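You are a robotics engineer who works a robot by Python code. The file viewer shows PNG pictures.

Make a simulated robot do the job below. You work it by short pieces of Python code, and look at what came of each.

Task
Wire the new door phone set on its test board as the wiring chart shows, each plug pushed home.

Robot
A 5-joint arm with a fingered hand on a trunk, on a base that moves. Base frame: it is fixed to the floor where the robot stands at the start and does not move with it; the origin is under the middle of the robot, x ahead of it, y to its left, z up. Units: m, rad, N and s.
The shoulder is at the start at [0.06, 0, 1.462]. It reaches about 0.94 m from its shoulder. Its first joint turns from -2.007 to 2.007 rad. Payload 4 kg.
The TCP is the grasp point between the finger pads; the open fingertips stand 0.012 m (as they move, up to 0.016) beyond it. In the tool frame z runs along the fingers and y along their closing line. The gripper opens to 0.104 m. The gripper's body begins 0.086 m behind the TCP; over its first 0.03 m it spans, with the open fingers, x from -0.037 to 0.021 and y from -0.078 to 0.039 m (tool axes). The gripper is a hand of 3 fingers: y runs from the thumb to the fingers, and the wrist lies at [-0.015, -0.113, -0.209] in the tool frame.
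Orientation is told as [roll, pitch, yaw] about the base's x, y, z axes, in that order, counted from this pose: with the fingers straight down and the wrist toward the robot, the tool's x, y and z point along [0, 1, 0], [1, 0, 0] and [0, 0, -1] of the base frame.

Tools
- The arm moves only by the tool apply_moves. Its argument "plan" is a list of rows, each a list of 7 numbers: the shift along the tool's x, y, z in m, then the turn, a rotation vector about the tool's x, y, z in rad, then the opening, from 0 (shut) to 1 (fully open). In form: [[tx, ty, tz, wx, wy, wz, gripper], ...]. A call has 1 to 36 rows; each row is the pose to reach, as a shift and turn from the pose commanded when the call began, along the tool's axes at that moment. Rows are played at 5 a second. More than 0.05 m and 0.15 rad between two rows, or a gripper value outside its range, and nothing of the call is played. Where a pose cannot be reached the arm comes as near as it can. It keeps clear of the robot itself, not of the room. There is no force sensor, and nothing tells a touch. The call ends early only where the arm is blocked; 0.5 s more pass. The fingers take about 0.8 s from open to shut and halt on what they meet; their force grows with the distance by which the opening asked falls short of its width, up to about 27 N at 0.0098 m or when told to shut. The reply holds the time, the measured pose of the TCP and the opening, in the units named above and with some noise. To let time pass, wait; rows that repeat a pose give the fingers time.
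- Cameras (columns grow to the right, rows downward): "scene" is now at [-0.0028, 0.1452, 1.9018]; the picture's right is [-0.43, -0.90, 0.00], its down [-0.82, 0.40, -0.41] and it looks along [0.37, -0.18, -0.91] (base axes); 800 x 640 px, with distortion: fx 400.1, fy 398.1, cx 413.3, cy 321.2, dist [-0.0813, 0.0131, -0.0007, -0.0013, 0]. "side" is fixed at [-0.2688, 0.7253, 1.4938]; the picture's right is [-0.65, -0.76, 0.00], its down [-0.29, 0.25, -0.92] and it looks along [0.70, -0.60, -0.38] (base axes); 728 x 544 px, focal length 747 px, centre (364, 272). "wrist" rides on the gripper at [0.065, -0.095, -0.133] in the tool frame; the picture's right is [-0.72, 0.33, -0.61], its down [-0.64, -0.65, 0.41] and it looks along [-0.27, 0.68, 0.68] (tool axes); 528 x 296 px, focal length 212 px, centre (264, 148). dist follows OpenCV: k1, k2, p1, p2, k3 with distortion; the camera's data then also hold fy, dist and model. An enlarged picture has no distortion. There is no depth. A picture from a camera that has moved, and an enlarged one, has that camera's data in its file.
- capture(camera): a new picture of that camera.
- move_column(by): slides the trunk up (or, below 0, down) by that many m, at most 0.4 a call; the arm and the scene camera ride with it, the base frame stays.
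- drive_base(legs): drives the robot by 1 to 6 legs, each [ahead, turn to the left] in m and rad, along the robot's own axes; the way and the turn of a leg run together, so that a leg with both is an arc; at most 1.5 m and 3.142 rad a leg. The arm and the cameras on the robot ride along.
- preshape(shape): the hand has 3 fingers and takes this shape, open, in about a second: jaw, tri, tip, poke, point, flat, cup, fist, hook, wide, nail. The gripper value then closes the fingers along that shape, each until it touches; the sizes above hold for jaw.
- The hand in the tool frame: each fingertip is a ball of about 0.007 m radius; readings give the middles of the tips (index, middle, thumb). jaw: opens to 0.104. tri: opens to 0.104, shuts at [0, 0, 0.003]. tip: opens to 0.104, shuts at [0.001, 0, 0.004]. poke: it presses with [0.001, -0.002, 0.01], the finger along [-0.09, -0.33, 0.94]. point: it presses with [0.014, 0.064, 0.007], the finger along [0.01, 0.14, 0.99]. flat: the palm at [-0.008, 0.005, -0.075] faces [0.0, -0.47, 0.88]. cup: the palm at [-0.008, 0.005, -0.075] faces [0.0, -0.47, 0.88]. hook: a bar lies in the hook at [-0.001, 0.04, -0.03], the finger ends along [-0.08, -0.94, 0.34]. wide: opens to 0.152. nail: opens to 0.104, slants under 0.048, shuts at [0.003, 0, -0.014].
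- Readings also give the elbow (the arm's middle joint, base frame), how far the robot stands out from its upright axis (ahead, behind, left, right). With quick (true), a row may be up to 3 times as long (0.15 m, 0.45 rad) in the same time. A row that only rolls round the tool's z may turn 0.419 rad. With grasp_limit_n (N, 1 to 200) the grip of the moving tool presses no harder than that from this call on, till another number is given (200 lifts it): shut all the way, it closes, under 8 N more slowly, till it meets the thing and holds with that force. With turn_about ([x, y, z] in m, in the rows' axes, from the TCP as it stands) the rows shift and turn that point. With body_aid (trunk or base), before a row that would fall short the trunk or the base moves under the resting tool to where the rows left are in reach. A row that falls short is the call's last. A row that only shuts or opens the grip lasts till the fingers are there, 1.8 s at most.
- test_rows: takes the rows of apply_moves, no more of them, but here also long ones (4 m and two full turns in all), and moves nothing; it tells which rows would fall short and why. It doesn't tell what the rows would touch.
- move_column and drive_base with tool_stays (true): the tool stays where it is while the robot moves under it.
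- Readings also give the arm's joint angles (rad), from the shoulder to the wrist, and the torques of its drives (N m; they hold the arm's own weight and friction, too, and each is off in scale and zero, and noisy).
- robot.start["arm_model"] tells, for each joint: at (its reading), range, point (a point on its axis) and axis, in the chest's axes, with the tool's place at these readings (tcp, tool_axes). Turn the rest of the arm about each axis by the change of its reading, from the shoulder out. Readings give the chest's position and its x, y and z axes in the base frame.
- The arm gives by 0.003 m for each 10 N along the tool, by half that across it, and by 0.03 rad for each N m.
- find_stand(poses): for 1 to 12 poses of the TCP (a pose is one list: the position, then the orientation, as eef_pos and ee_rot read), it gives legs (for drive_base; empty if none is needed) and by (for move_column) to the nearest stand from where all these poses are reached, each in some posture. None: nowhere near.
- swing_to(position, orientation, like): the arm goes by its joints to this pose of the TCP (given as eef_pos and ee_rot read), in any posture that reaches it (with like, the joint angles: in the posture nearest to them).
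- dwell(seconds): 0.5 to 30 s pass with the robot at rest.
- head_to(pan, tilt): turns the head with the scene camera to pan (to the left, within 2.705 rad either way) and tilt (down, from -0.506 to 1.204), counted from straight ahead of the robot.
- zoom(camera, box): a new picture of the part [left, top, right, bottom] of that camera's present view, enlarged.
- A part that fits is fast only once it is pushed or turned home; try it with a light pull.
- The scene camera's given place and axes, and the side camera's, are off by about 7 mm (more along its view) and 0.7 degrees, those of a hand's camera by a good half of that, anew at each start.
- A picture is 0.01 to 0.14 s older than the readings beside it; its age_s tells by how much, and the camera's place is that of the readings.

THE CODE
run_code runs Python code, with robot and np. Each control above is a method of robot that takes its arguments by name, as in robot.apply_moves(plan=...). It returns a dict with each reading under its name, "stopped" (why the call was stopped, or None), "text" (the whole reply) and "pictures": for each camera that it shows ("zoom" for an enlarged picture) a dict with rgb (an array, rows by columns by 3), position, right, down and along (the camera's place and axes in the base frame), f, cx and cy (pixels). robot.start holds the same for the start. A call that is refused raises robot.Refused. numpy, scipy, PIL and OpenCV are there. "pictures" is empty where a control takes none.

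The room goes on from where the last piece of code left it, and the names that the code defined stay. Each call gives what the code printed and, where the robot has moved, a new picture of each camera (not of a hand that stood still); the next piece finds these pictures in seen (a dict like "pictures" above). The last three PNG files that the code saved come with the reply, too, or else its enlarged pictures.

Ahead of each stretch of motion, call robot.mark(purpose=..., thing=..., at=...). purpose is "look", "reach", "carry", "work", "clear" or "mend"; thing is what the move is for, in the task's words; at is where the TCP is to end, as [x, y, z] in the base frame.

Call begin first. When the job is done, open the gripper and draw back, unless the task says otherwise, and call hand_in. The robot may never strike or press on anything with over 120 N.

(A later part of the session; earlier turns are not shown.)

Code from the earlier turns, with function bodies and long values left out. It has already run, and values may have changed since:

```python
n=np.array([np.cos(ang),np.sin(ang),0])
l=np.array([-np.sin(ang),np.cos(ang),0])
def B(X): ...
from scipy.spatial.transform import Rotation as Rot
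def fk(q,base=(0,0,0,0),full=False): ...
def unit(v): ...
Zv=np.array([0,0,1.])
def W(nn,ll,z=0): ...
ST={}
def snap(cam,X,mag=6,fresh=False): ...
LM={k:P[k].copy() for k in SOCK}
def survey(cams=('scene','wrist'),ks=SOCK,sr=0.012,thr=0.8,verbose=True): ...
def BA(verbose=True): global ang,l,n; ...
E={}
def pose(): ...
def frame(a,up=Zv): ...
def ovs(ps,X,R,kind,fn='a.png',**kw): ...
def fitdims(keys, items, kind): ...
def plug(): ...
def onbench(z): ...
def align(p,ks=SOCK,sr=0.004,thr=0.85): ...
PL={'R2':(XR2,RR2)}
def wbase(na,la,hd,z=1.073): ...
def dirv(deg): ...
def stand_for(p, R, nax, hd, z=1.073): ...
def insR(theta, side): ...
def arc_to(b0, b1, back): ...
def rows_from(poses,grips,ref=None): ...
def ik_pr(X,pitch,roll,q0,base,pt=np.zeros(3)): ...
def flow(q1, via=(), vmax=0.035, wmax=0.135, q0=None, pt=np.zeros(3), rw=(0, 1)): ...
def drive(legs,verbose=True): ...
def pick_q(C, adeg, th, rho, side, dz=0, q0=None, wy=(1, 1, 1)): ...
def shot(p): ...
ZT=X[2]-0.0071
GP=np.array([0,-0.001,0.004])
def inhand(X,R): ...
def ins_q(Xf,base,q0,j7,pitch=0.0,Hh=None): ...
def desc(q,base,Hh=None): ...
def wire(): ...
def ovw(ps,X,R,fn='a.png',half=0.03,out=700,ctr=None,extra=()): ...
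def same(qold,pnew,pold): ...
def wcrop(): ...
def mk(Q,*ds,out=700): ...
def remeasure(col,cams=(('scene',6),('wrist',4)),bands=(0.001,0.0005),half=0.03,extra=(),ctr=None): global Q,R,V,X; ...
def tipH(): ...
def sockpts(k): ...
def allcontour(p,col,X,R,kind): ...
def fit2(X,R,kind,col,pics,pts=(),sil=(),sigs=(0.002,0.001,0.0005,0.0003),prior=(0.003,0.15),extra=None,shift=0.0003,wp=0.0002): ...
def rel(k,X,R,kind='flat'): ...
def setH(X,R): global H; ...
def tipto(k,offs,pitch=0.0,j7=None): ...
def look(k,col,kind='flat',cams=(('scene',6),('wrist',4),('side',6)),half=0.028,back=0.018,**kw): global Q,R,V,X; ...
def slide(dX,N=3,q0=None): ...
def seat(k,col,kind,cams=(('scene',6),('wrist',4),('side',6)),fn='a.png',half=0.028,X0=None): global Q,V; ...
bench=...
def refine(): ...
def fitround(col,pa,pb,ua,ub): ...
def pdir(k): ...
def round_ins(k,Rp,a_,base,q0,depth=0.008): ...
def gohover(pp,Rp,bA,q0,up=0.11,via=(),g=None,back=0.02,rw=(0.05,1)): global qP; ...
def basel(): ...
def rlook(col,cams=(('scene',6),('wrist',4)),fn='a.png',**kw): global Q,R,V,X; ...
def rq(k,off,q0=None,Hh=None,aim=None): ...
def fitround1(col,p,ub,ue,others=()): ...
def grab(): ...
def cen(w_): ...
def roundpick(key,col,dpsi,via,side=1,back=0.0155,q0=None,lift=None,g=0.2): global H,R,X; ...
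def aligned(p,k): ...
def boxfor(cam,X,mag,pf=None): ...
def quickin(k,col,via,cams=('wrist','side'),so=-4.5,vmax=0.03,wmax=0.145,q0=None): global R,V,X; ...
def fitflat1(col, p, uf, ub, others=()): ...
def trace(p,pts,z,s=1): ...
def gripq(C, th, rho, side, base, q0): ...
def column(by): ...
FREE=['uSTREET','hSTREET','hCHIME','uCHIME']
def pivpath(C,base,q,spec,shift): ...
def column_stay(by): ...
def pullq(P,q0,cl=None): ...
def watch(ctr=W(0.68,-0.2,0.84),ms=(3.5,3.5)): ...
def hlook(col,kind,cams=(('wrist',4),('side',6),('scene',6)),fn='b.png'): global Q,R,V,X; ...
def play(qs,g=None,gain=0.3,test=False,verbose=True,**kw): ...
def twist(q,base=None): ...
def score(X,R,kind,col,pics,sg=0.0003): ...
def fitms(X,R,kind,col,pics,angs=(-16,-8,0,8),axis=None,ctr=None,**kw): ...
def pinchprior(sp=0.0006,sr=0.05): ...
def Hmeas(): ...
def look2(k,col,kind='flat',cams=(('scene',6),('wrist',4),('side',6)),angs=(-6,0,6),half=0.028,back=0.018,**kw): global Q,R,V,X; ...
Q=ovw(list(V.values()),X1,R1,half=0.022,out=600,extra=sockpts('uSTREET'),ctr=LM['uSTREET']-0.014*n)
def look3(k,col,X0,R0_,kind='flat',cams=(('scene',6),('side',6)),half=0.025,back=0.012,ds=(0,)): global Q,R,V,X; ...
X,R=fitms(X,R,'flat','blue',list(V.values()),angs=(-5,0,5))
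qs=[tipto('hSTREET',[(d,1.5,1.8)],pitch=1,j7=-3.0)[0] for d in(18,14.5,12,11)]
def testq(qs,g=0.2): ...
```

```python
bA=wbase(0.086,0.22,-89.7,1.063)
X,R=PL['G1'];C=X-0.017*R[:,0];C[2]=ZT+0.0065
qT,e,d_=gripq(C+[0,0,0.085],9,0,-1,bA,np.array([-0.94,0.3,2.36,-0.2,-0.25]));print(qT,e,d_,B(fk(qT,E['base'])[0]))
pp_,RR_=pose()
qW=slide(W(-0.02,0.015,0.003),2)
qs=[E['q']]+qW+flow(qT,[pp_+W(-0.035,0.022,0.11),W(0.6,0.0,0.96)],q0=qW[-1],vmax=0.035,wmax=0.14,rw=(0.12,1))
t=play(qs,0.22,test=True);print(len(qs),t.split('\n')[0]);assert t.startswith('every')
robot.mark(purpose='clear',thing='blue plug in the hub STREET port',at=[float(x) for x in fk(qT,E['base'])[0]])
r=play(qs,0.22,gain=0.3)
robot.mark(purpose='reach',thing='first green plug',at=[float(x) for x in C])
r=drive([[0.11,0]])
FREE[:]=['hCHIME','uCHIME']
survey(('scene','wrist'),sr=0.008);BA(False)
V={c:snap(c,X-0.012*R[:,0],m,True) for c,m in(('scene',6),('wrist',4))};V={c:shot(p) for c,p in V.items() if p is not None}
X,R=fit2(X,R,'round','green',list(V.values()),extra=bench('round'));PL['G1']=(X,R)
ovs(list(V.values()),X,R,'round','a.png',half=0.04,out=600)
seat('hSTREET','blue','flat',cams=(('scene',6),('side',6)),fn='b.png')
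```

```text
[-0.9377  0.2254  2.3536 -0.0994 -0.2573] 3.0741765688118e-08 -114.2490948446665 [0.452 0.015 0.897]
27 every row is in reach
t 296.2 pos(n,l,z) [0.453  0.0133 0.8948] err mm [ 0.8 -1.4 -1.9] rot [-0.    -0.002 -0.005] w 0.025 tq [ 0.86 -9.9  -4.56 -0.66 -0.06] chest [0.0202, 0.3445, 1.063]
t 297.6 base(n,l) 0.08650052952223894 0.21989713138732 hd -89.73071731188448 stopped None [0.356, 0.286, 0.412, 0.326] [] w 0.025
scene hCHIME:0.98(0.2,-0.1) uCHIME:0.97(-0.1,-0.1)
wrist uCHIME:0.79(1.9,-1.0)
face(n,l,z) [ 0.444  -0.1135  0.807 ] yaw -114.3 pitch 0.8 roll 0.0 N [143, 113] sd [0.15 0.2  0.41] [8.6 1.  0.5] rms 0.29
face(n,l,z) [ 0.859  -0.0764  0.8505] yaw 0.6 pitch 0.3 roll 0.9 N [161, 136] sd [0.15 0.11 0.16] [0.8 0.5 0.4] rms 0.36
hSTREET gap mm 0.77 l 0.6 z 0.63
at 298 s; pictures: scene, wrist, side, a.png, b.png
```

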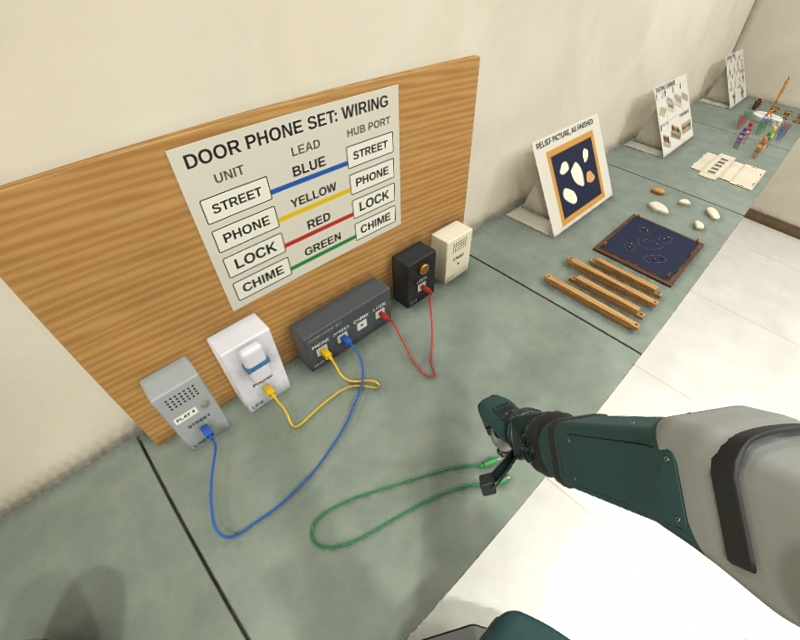

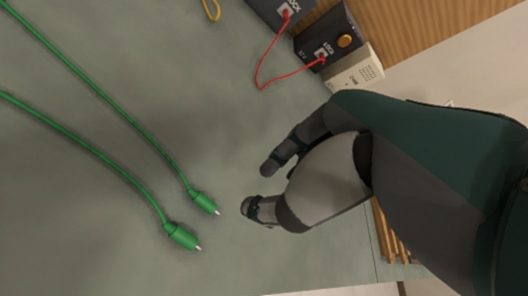

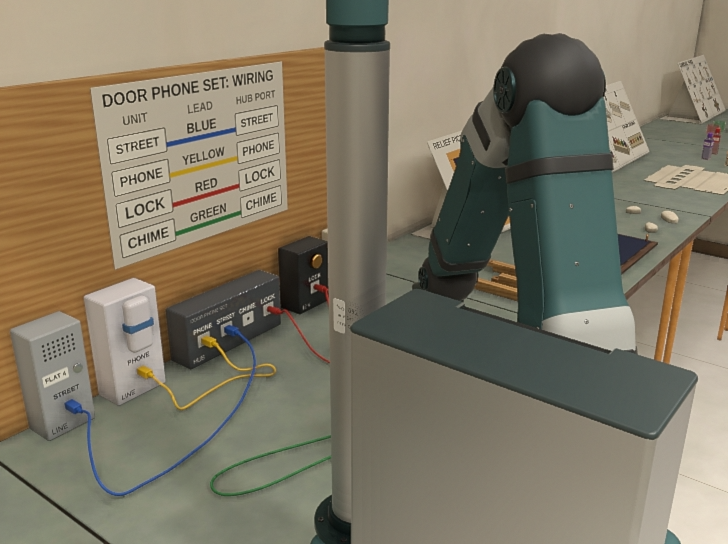

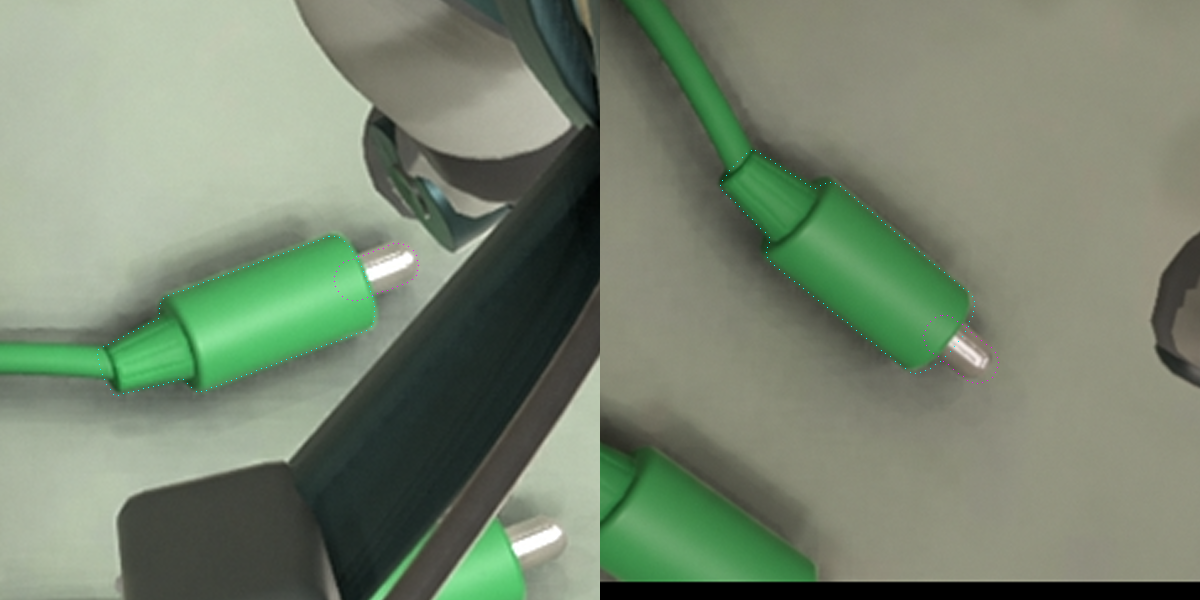

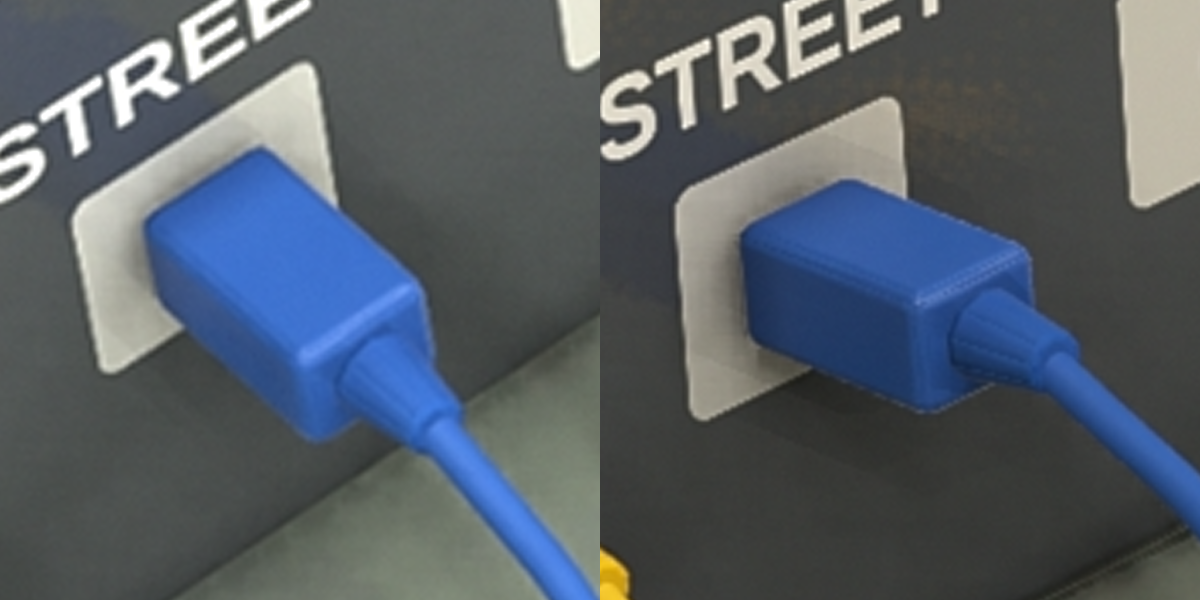

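```python
C=X-0.0165*R[:,0];C[2]=ZT+0.0088
qP,e,d_=gripq(C,9,0,-1,E['base'],E['q']);print(d_)
r=play(flow(qP,pt=GP,vmax=0.025),0.2,gain=0.3)
def gpfit(key,col,cams=(('wrist',4),('scene',6)),fn='a.png',onb=True,angs=(0,),X0=None):
    global X,R,V,Q
    X,R=PL[key] if X0 is None else X0
    V={c:snap(c,X-0.01*R[:,0],m,True) for c,m in cams};V={c:shot(p) for c,p in V.items() if p is not None}
    X,R=fitms(X,R,'round',col,list(V.values()),angs=angs,extra=bench('round') if onb else None);inhand(X,R)
    a_=R[:,0];g_=ST['p']+ST['R']@GP-X;lf=unit(np.cross(Zv,a_))
    print('GP: ahead of face %.1f, left %.1f, above axis %.1f mm; GP height %.1f'%(g_@a_*1e3,g_@lf*1e3,g_@np.cross(a_,lf)*1e3,(X[2]+g_[2]-ZT)*1e3))
    Q=ovs(list(V.values()),X,R,'round',fn,half=0.032,out=650)
survey(('scene','wrist'),sr=0.006,verbose=False);BA(False)
gpfit('G1','green');print(r['fingertips'])
```

```text
-114.26412128052067
t 299.2 pos(n,l,z) [ 0.451  -0.1003  0.8167] err mm [-0.9 -2.   3. ] rot [-0.    -0.002 -0.004] w 0.0191 tq [  0.32 -11.73  -3.15  -0.69  -0.12] chest [0.0426, 0.234, 1.063]
0 195 face(n,l,z) [ 0.4437 -0.1134  0.8075] yaw -113.9 pitch -0.8 roll 0.0 N [81, 123] sd [0.28 0.17 0.34] [8.6 0.8 0.6] rms 0.19
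in hand face [-0.0133 -0.0013  0.0114] theta 9.8 psi 0.6 roll 89.4 centre [-0.001  -0.0014  0.0093]
GP: ahead of face -14.4, left 0.4, above axis 5.0 mm; GP height 11.8
[[0.0, 0.0179, 0.0045], [-0.0086, -0.0042, -0.0473], [-0.0004, -0.0177, 0.0033]]
at 299 s; pictures: scene, wrist, side, a.png
```

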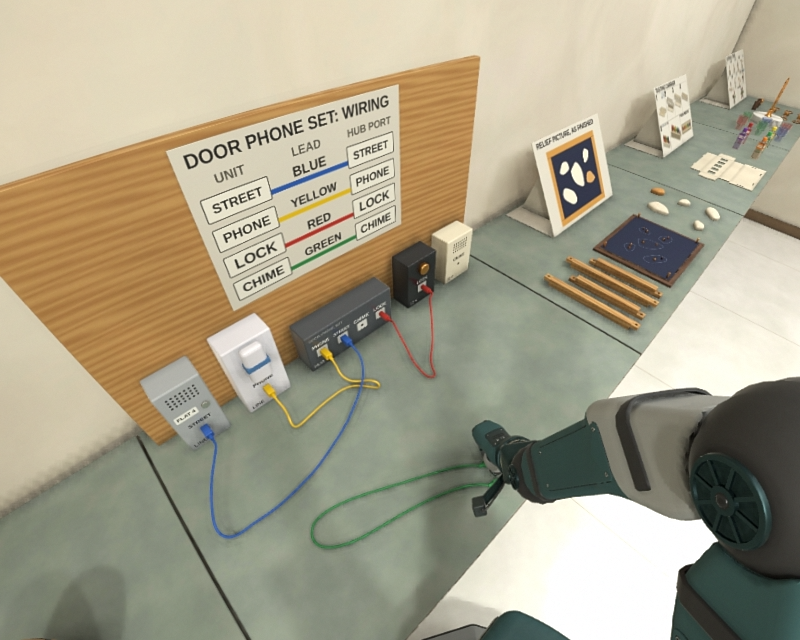

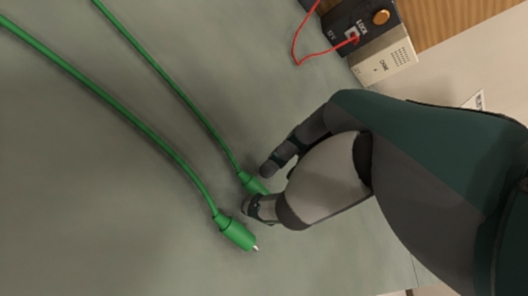

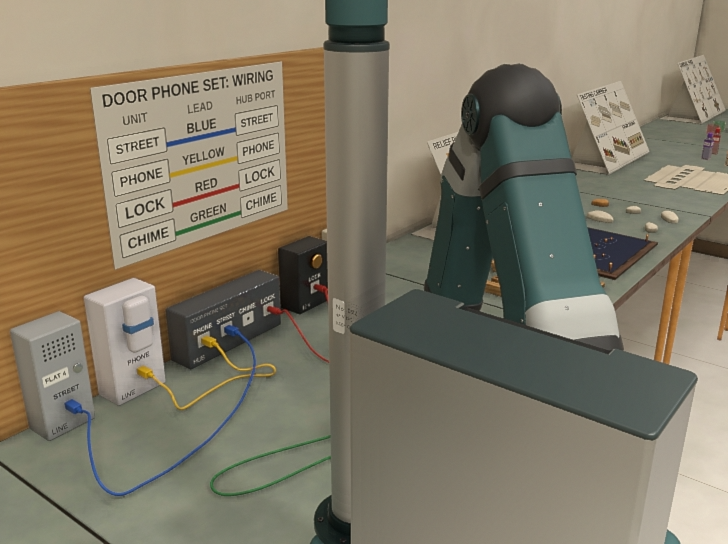

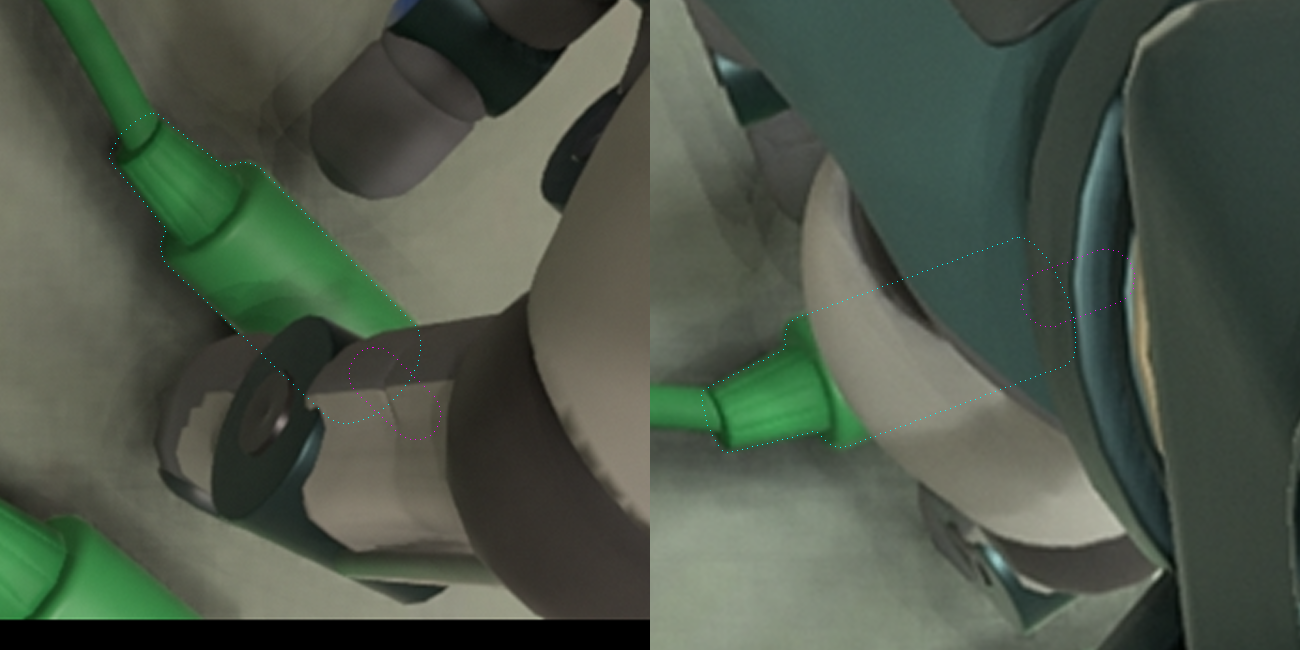

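```python
def roundpivot(key,th0,drag,back=0.0175,thE=58,h0=0.0072,hm=0.0088,hE=0.0072,N=2,g=0.2):
    X_,R_=PL[key];err=ST['p']-pose()[0]
    C_=X_-back*R_[:,0]-err*[1,1,0.7];C_[2]=ZT+h0-0.7*err[2]
    ths=[th0,th0+2]+list(np.linspace(th0+6,thE-6,int(round((thE-th0-12)/5))+1))+[thE-2,thE]
    out=[];q=E['q']
    for i,th in enumerate(ths):
        s=(th-th0)/(thE-th0);P_=C_+drag*(1-(1-s)**1.5)
        P_[2]=C_[2] if i==0 else ZT+hm-0.3*err[2]
        if i==len(ths)-1: P_[2]=ZT+hE-0.3*err[2]
        q,e,d_=gripq(P_,th,0,-1,E['base'],q);assert e<1e-4,(th,e);out.append(q)
    qs=[out[0],out[0]]+out
    t=testq(qs);assert t.startswith('every'),t
    robot.mark(purpose='work',thing='turn the green plug toward the board',at=[float(x) for x in fk(out[-1],E['base'])[0]])
    r=play(qs,[g,g]+[0]*len(out),gain=0.3,grasp_limit_n=N);print(r['fingertips'],'pinch dir',d_)
    a_=dirv(d_);Xg=ST['p']+ST['R']@GP+(back-0.002)*a_;Xg[2]=ZT+0.008
    return Xg,frame(a_)
PL['G1']=(X,R)
Xg=roundpivot('G1',9,W(0.075,-0.025,0))
survey(('scene','wrist'),sr=0.006,verbose=False);BA(False)
gpfit('G1','green',onb=False,angs=(-16,-8,0),X0=Xg)
```

```text
t 302.6 pos(n,l,z) [ 0.5256 -0.1185  0.8093] err mm [-0.7 -1.1 -0.4] rot [-0.    -0.001 -0.001] w 0.008 tq [  0.9  -12.18  -1.44  -0.32   0.01] chest [0.0423, 0.2341, 1.0631]
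[[0.0009, 0.0114, 0.004], [-0.0091, -0.0027, -0.05], [-0.0009, -0.0118, 0.0026]] pinch dir -70.82189527819747
-16 134 face(n,l,z) [ 0.5313 -0.1384  0.8085] yaw -72.3 pitch 4.0 roll 0.2 N [51, 103] sd [0.14 0.12 0.26] [8.6 0.7 0.5] rms 0.25
-8 134 face(n,l,z) [ 0.5314 -0.1384  0.8083] yaw -72.0 pitch 3.2 roll 0.1 N [45, 103] sd [0.14 0.12 0.28] [8.6 0.8 0.5] rms 0.21
0 135 face(n,l,z) [ 0.5314 -0.1385  0.8081] yaw -71.8 pitch 2.4 roll 0.0 N [42, 104] sd [0.14 0.12 0.31] [8.6 0.9 0.5] rms 0.2
in hand face [-0.01   -0.001   0.0183] theta 55.6 psi -0.9 roll 89.1 centre [-0.0029 -0.0008  0.008 ]
GP: ahead of face -17.4, left -0.3, above axis -0.2 mm; GP height 6.2
at 303 s; pictures: scene, wrist, side, a.png
```

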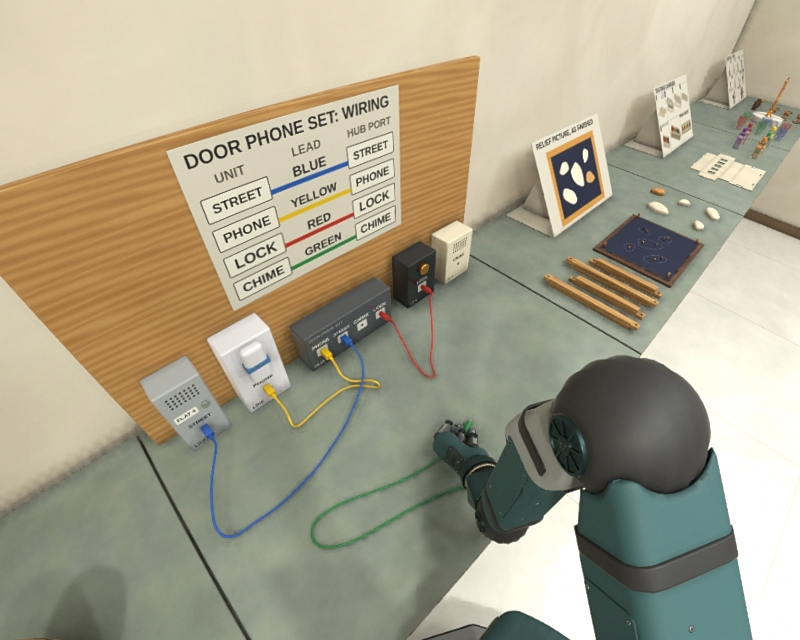

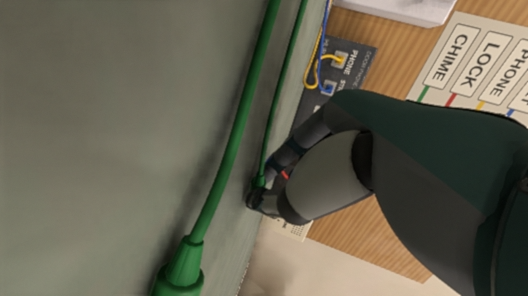

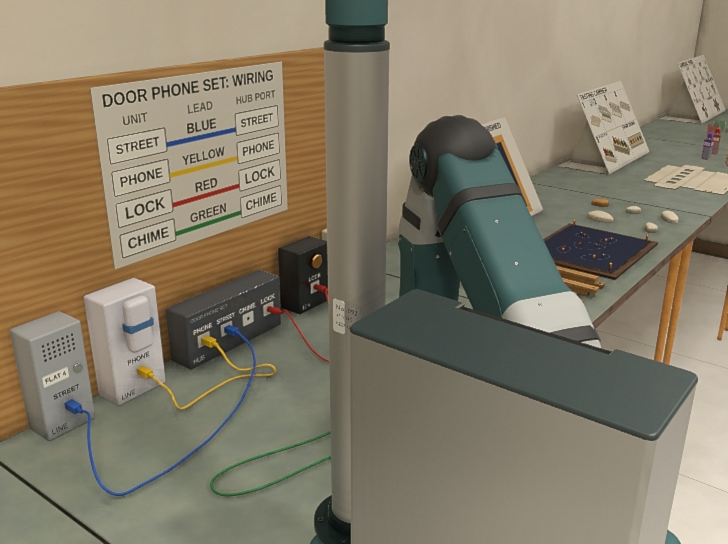

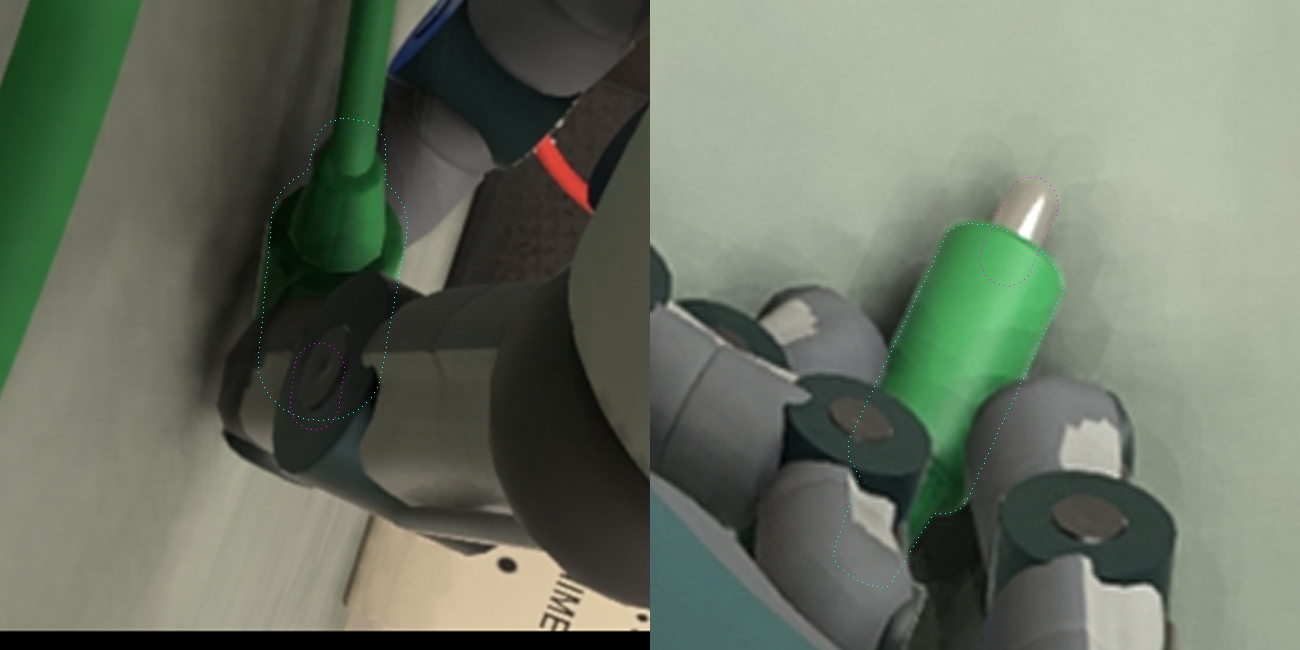

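```python
H=dict(p=ST['R'].T@(X-ST['p']),R=ST['R'].T@R)
qI=rq('hCHIME',(-9,0,1.5),np.array([-1.2,1.1,1.1,0.1,-2.6]));print(desc(qI,E['base']),desc(rq('hCHIME',(17,0,0),qI),E['base']))
pI=fk(qI,E['base'])[0];pp_=pose()[0]
qs=flow(qI,[pp_+W(0.04,-0.005,0.09),pI+W(-0.05,-0.012,0.085)],vmax=0.032,wmax=0.14,rw=(0.05,0.85))
t=play(qs,0,test=True);print(len(qs),t.split('\n')[0]);assert t.startswith('every')
robot.mark(purpose='carry',thing='first green plug to the hub CHIME port',at=[float(x) for x in pI])
r=play(qs,0,gain=0.3,grasp_limit_n=2.5);print(r['fingertips'])
def look4(k,col,cams=(('scene',6),('wrist',4),('side',6)),X0=None,half=0.025,back=0.016):
    global V,X,R,Q
    X,R=Hmeas() if X0 is None else X0;V={};off={}
    for c,m in cams:
        p=snap(c,LM[k]-back*n,m)
        if p is not None: V[c],o=aligned(p,k);off[c]=None if o is None else (o@np.c_[n,l,Zv]*1e3).round(1)
    print(off)
    X,R=fit2(X,R,'round',col,list(V.values()),sigs=(0.002,0.001,0.0005,0.0003));v=rel(k,X,R,'round');h=inhand(X,R);aa=h['R'][:,0]
    print('axis off GP mm',round((h['p']-GP)@np.array([aa[2],0,-aa[0]])*1e3,1),'face ahead',round((h['p']-GP)@aa*1e3,1))
    Q=ovs(list(V.values()),X,R,'round','a.png',half=half,out=600,ctr=LM[k]-back*n);return v
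v=look4('hCHIME','green')
```

```text
{'yaw': -0.0, 'pitch': -0.0, 'roll': -71.5, 'reach': 0.61, 'q': array([-1.223,  1.038,  1.232,  0.111, -2.763])} {'yaw': 0.0, 'pitch': 0.0, 'roll': -70.8, 'reach': 0.635, 'q': array([-1.235,  1.116,  1.073,  0.195, -2.747])}
16 every row is in reach
t 306.3 pos(n,l,z) [ 0.8224 -0.132   0.8504] err mm [ 1.8 -1.2 -0.9] rot [ 0.001  0.002 -0.005] w 0.0082 tq [  0.05 -21.62  -5.15  -0.67  -0.11] chest [0.0428, 0.234, 1.063]
[[0.0009, 0.0114, 0.004], [-0.0091, -0.0031, -0.0524], [-0.0005, -0.0113, 0.0033]]
{'scene': array([ 0. ,  0.1, -0. ]), 'wrist': None, 'side': array([0. , 0.1, 0. ])}
face(n,l,z) [ 0.8431 -0.138   0.8495] yaw -4.4 pitch -0.2 roll -71.4 N [121, 52, 96] sd [0.19 0.15 0.19] [8.6 0.5 0.6] rms 0.19
tip - socket (n,l,z) mm [-7.28 -5.69 -0.39]
in hand face [-0.0068 -0.0013  0.0204] theta 59.5 psi -2.0 roll 88.0 centre [-0.0005 -0.0009  0.0096]
axis off GP mm 2.4 face ahead 17.6
at 306 s; pictures: scene, wrist, side, a.png
```

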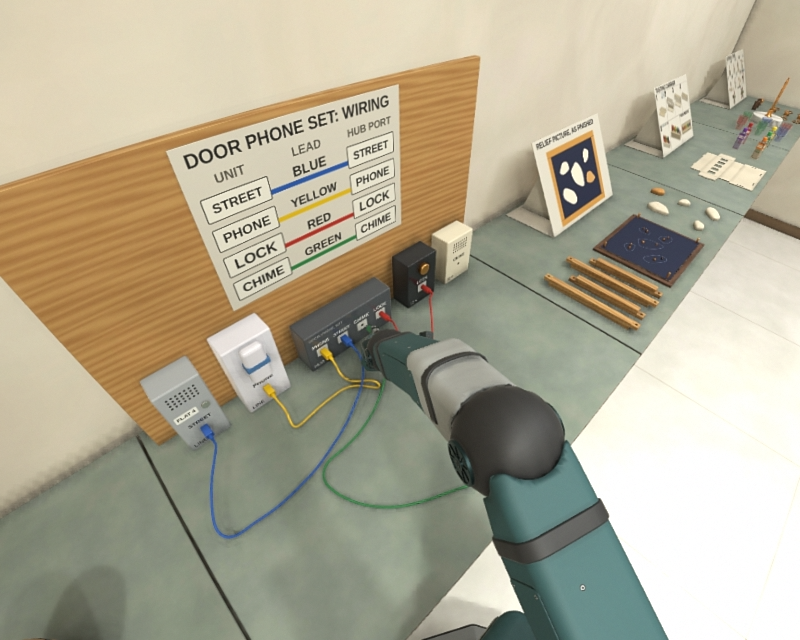

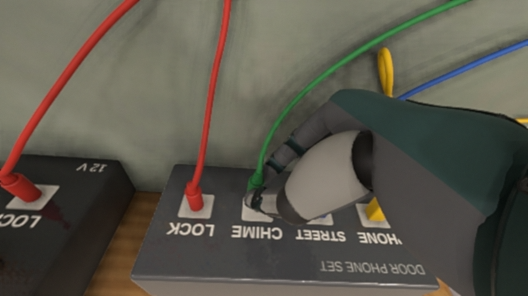

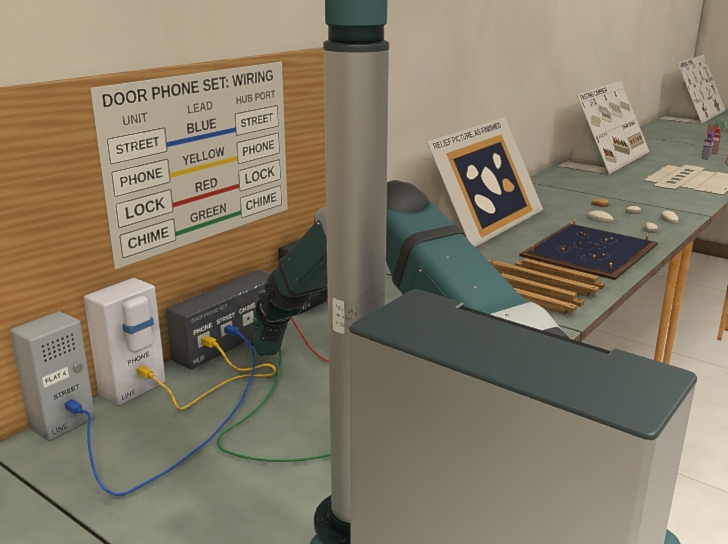

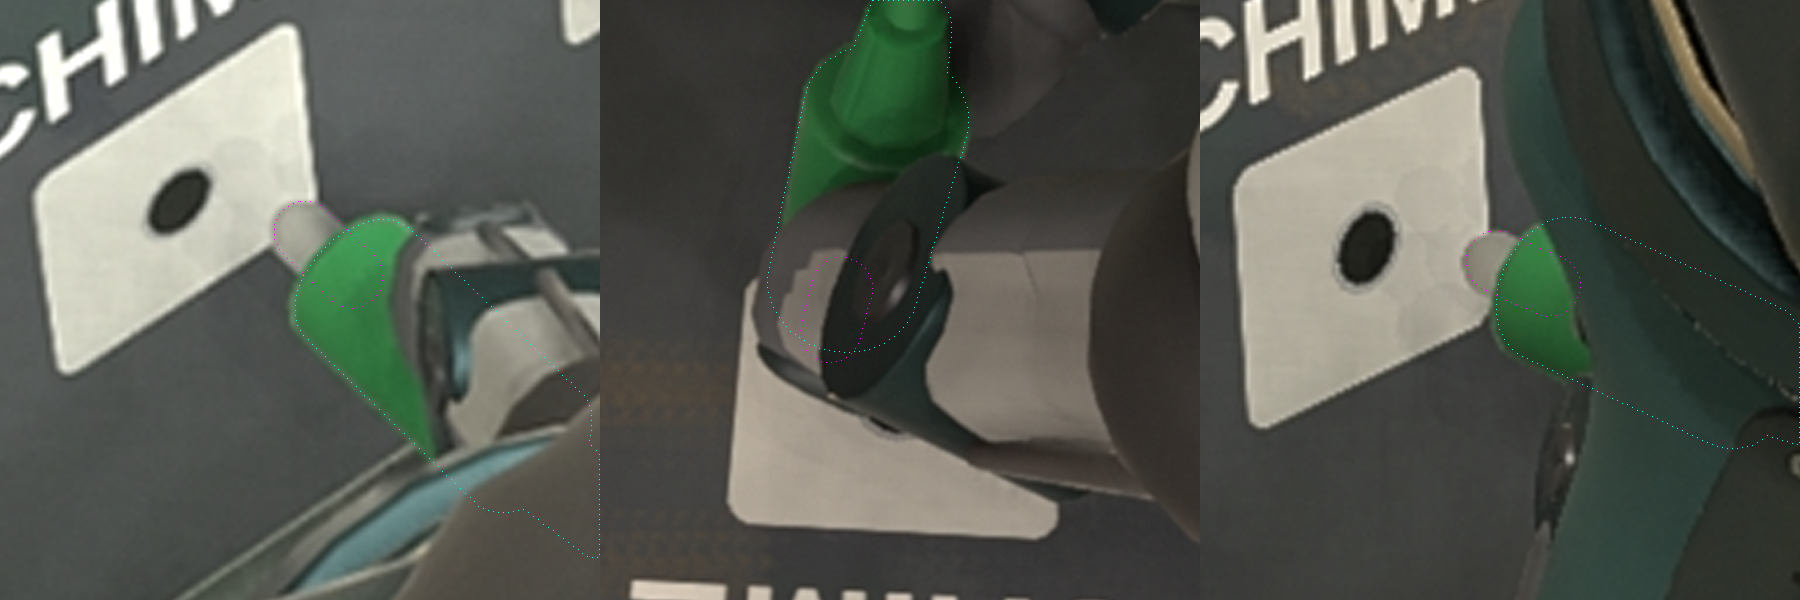

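```python
setH(X,R)
aim=unit(2*n+R[:,0]);qs=[];q=E['q']
for o in((-6,-2.5,0),(-4.5,0.3,0.2),(-3,0.5,0.2)): q=rq('hCHIME',o,q,aim=aim);qs.append(q)
print(desc(q,E['base']))
r=play(qs,0,gain=0)
v=look4('hCHIME','green',X0=plug(),back=0.012,half=0.022)
```

```text
{'yaw': -1.5, 'pitch': -0.1, 'roll': -74.1, 'reach': 0.609, 'q': array([-1.228,  1.043,  1.234,  0.087, -2.826])}
t 307.3 pos(n,l,z) [ 0.8256 -0.1263  0.8501] err mm [ 0.5  0.3 -1.2] rot [-0.004 -0.004  0.007] w 0.0082 tq [  0.45 -20.95  -6.13  -0.57  -0.18] chest [0.0428, 0.234, 1.063]
{'scene': array([-0. ,  0.1,  0. ]), 'wrist': None, 'side': array([-0. ,  0.2,  0.1])}
face(n,l,z) [ 0.847  -0.1315  0.8499] yaw 0.0 pitch -1.6 roll -74.0 N [130, 75, 122] sd [0.14 0.1  0.15] [8.6 0.4 0.5] rms 0.21
tip - socket (n,l,z) mm [-3.37  1.57 -0.17]
in hand face [-0.0067 -0.0019  0.0209] theta 59.2 psi -0.1 roll 89.7 centre [-0.0003 -0.0018  0.0101]
axis off GP mm 2.9 face ahead 17.9
at 307 s; pictures: scene, wrist, side, a.png
```

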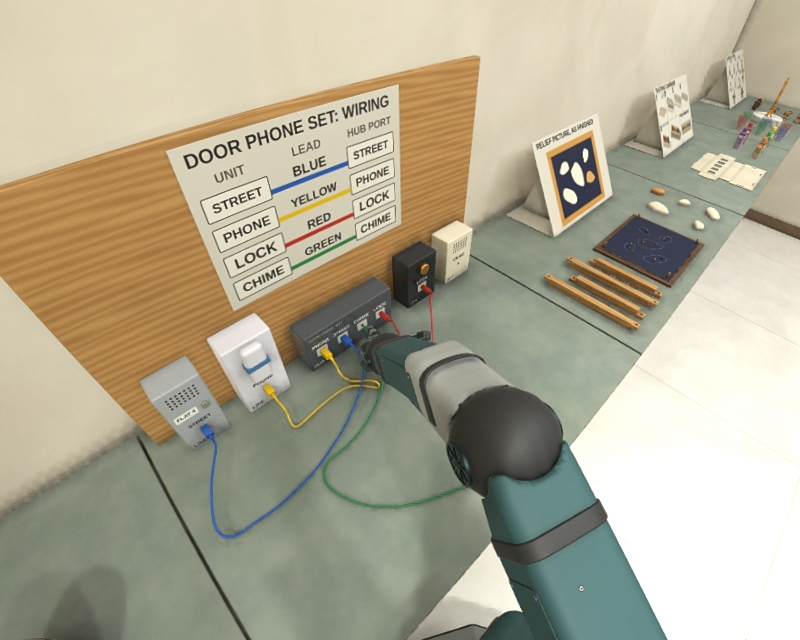

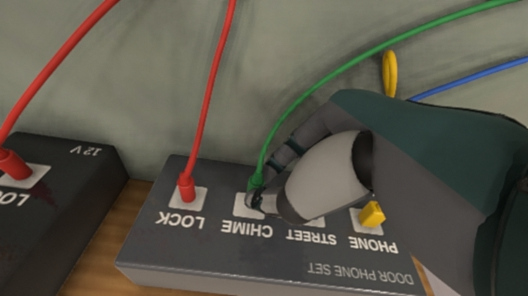

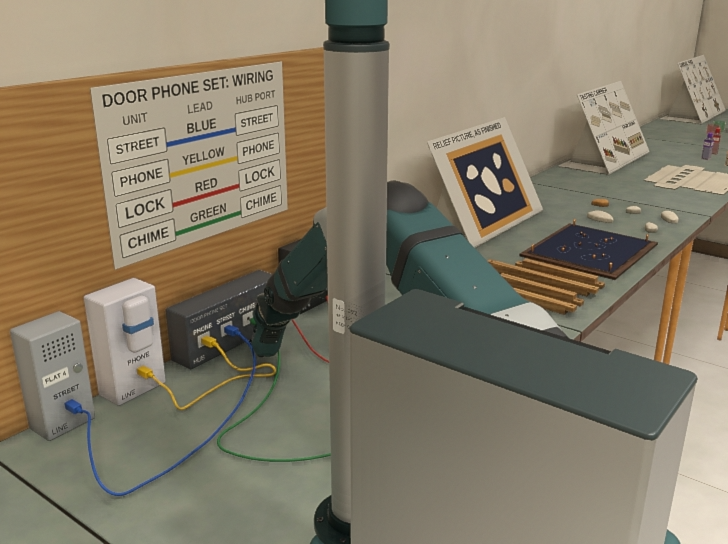

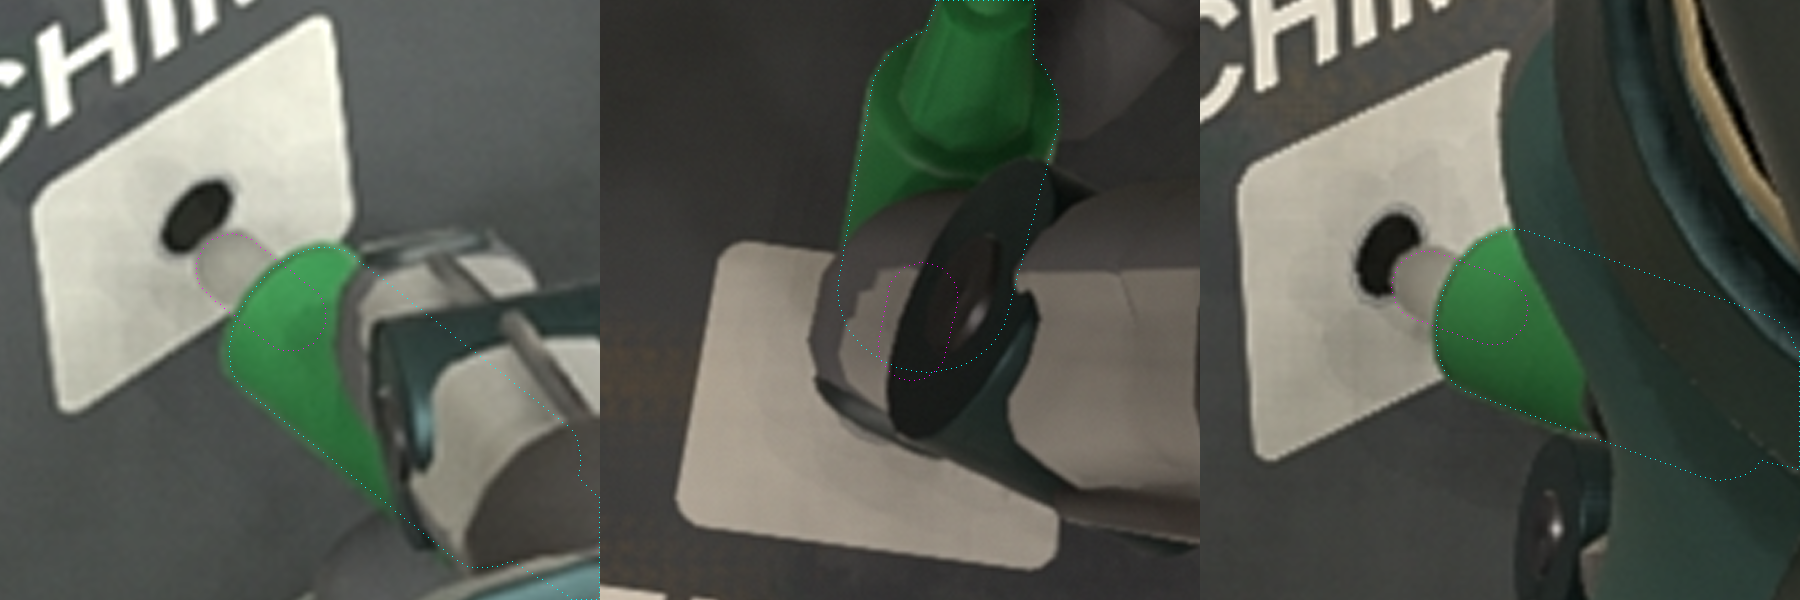

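```python
setH(X,R)
aim=unit(n+R[:,0]);qs=[];q=E['q']
for o in((-2,-0.3,0.2),(0,-0.5,0.3),(2.5,-0.5,0.4),(4.5,-0.4,0.6)): q=rq('hCHIME',o,q,aim=aim);qs.append(q)
robot.mark(purpose='work',thing='push the green plug into the hub CHIME port',at=[float(x) for x in fk(q,E['base'])[0]])
r=play(qs,0,gain=0)
v=look4('hCHIME','green',X0=(X+W(0.006,-0.0015,0),R),back=0.012,half=0.022)
```

```text
t 308.5 pos(n,l,z) [ 0.8311 -0.1278  0.8504] err mm [-1.8  0.8 -1.2] rot [-0.001  0.     0.003] w 0.0083 tq [ -0.15 -21.49  -7.35  -1.03  -0.27] chest [0.0425, 0.234, 1.063]
{'scene': None, 'wrist': None, 'side': None}
face(n,l,z) [ 0.8516 -0.1328  0.8501] yaw 1.5 pitch -2.6 roll -73.8 N [125, 67, 111] sd [0.16 0.12 0.17] [8.6 0.5 0.6] rms 0.18
tip - socket (n,l,z) mm [ 1.25  0.48 -0.09]
in hand face [-0.0064 -0.0015  0.0201] theta 58.0 psi 1.9 roll 88.1 centre [ 0.0002 -0.0019  0.0095]
axis off GP mm 3.1 face ahead 17.0
at 309 s; pictures: scene, wrist, side, a.png
```

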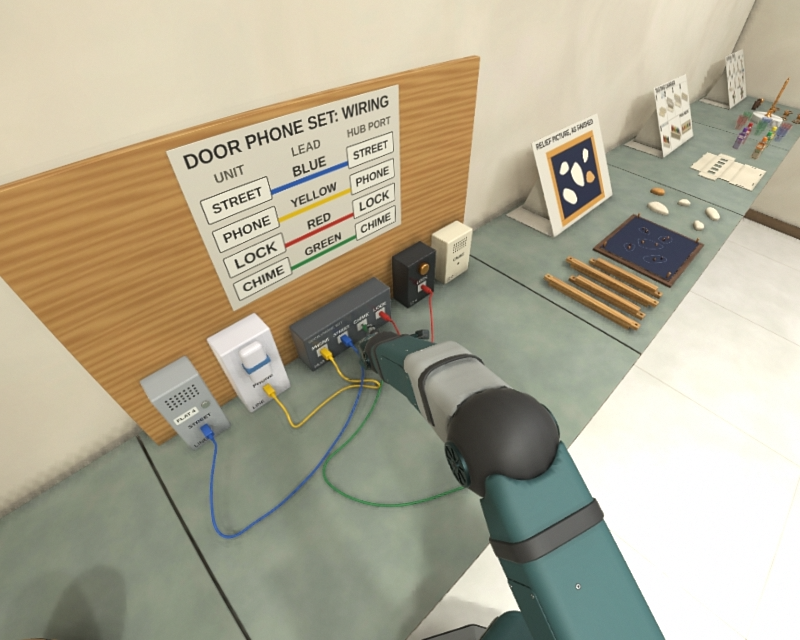

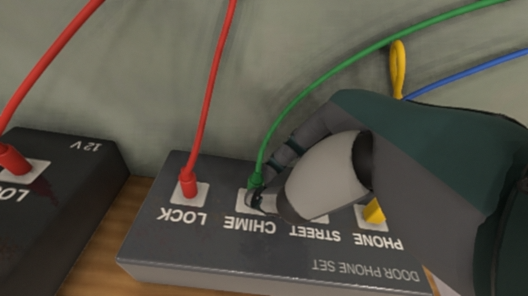

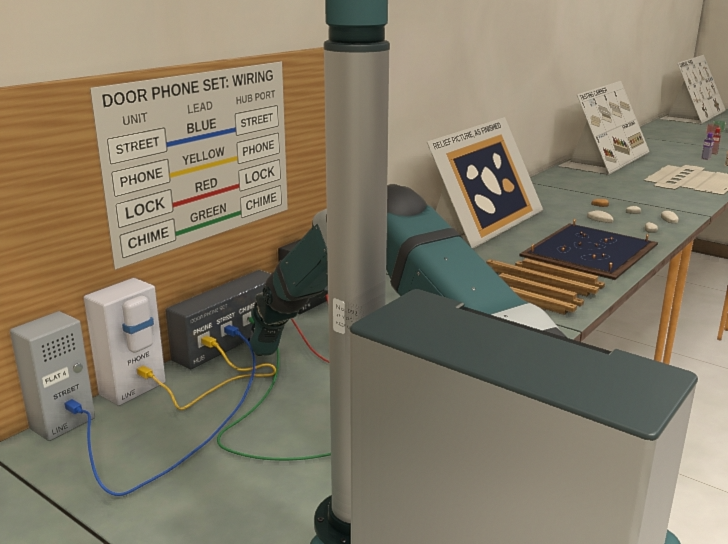

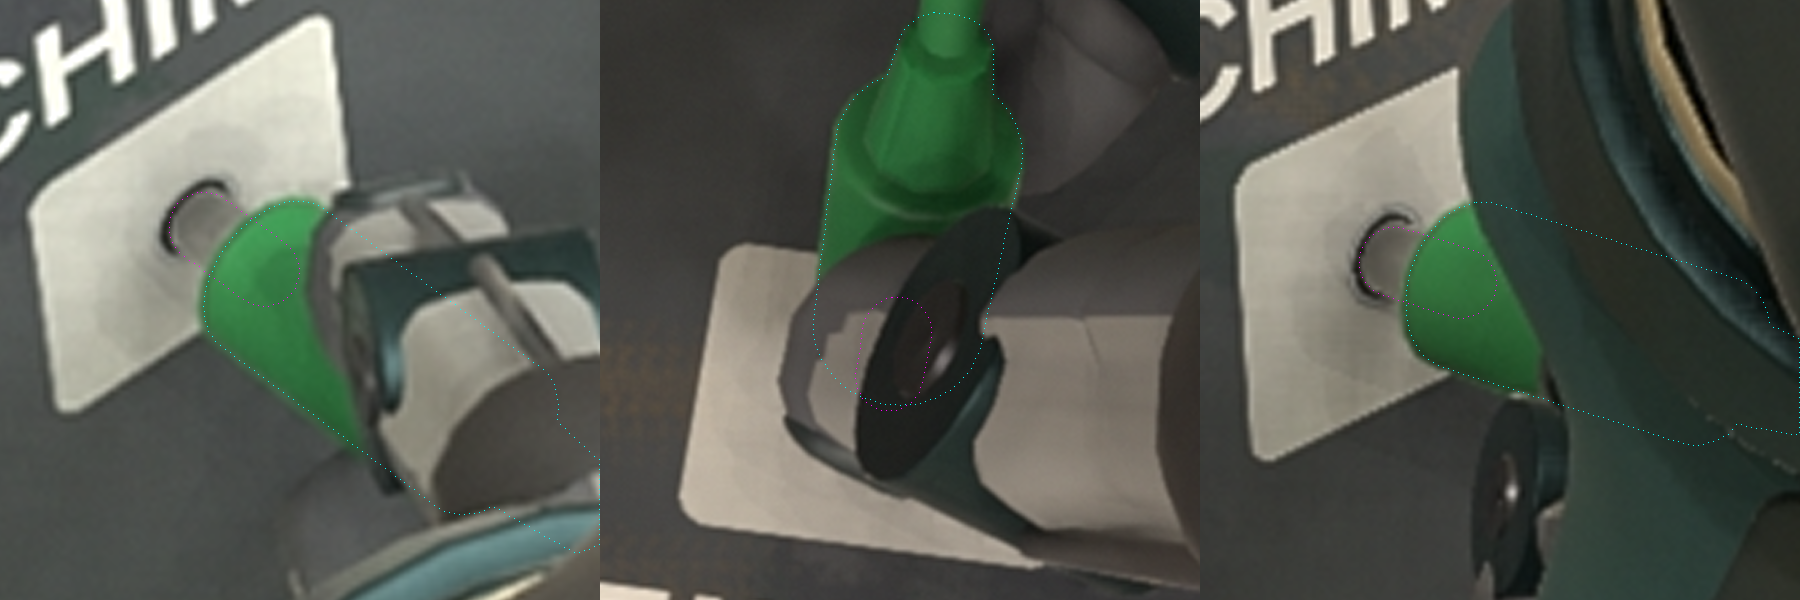

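```python
qs=[];q=E['q']
for o in((8,-0.3,0.1),(12,-0.2,0),(15.5,-0.2,0),(17.5,-0.2,0)): q=rq('hCHIME',o,q,aim=aim);qs.append(q)
r=play(qs,0,gain=0,grasp_limit_n=14);print(r['fingertips'])
v=look3('hCHIME','green',LM['hCHIME'],R,'round',ds=(-5,-3,-1.5,0),cams=(('scene',6),('side',6),('wrist',4)),half=0.022)
```

```text
t 309.6 pos(n,l,z) [ 0.8413 -0.1264  0.8503] err mm [-4.7  1.9 -0.7] rot [ 0.001  0.002 -0.002] w 0.0062 tq [ -1.86 -24.96  -9.66  -2.68  -0.44] chest [0.0419, 0.2328, 1.0631]
[[0.0007, 0.0087, 0.0042], [-0.0086, -0.0034, -0.0576], [0.0009, -0.0112, 0.0031]]
260 face(n,l,z) [ 0.8593 -0.1329  0.8506] yaw 2.9 pitch 2.0 roll -73.9 N [102, 87, 74] sd [0.19 0.14 0.19] [8.6 0.5 0.7] rms 0.16
tip - socket (n,l,z) mm [9.   0.66 1.13]
in hand face [-0.0042 -0.0024  0.0186] theta 55.1 psi -2.2 roll 87.8 centre [ 0.0029 -0.0019  0.0083]
at 310 s; pictures: scene, wrist, side, a.png
```

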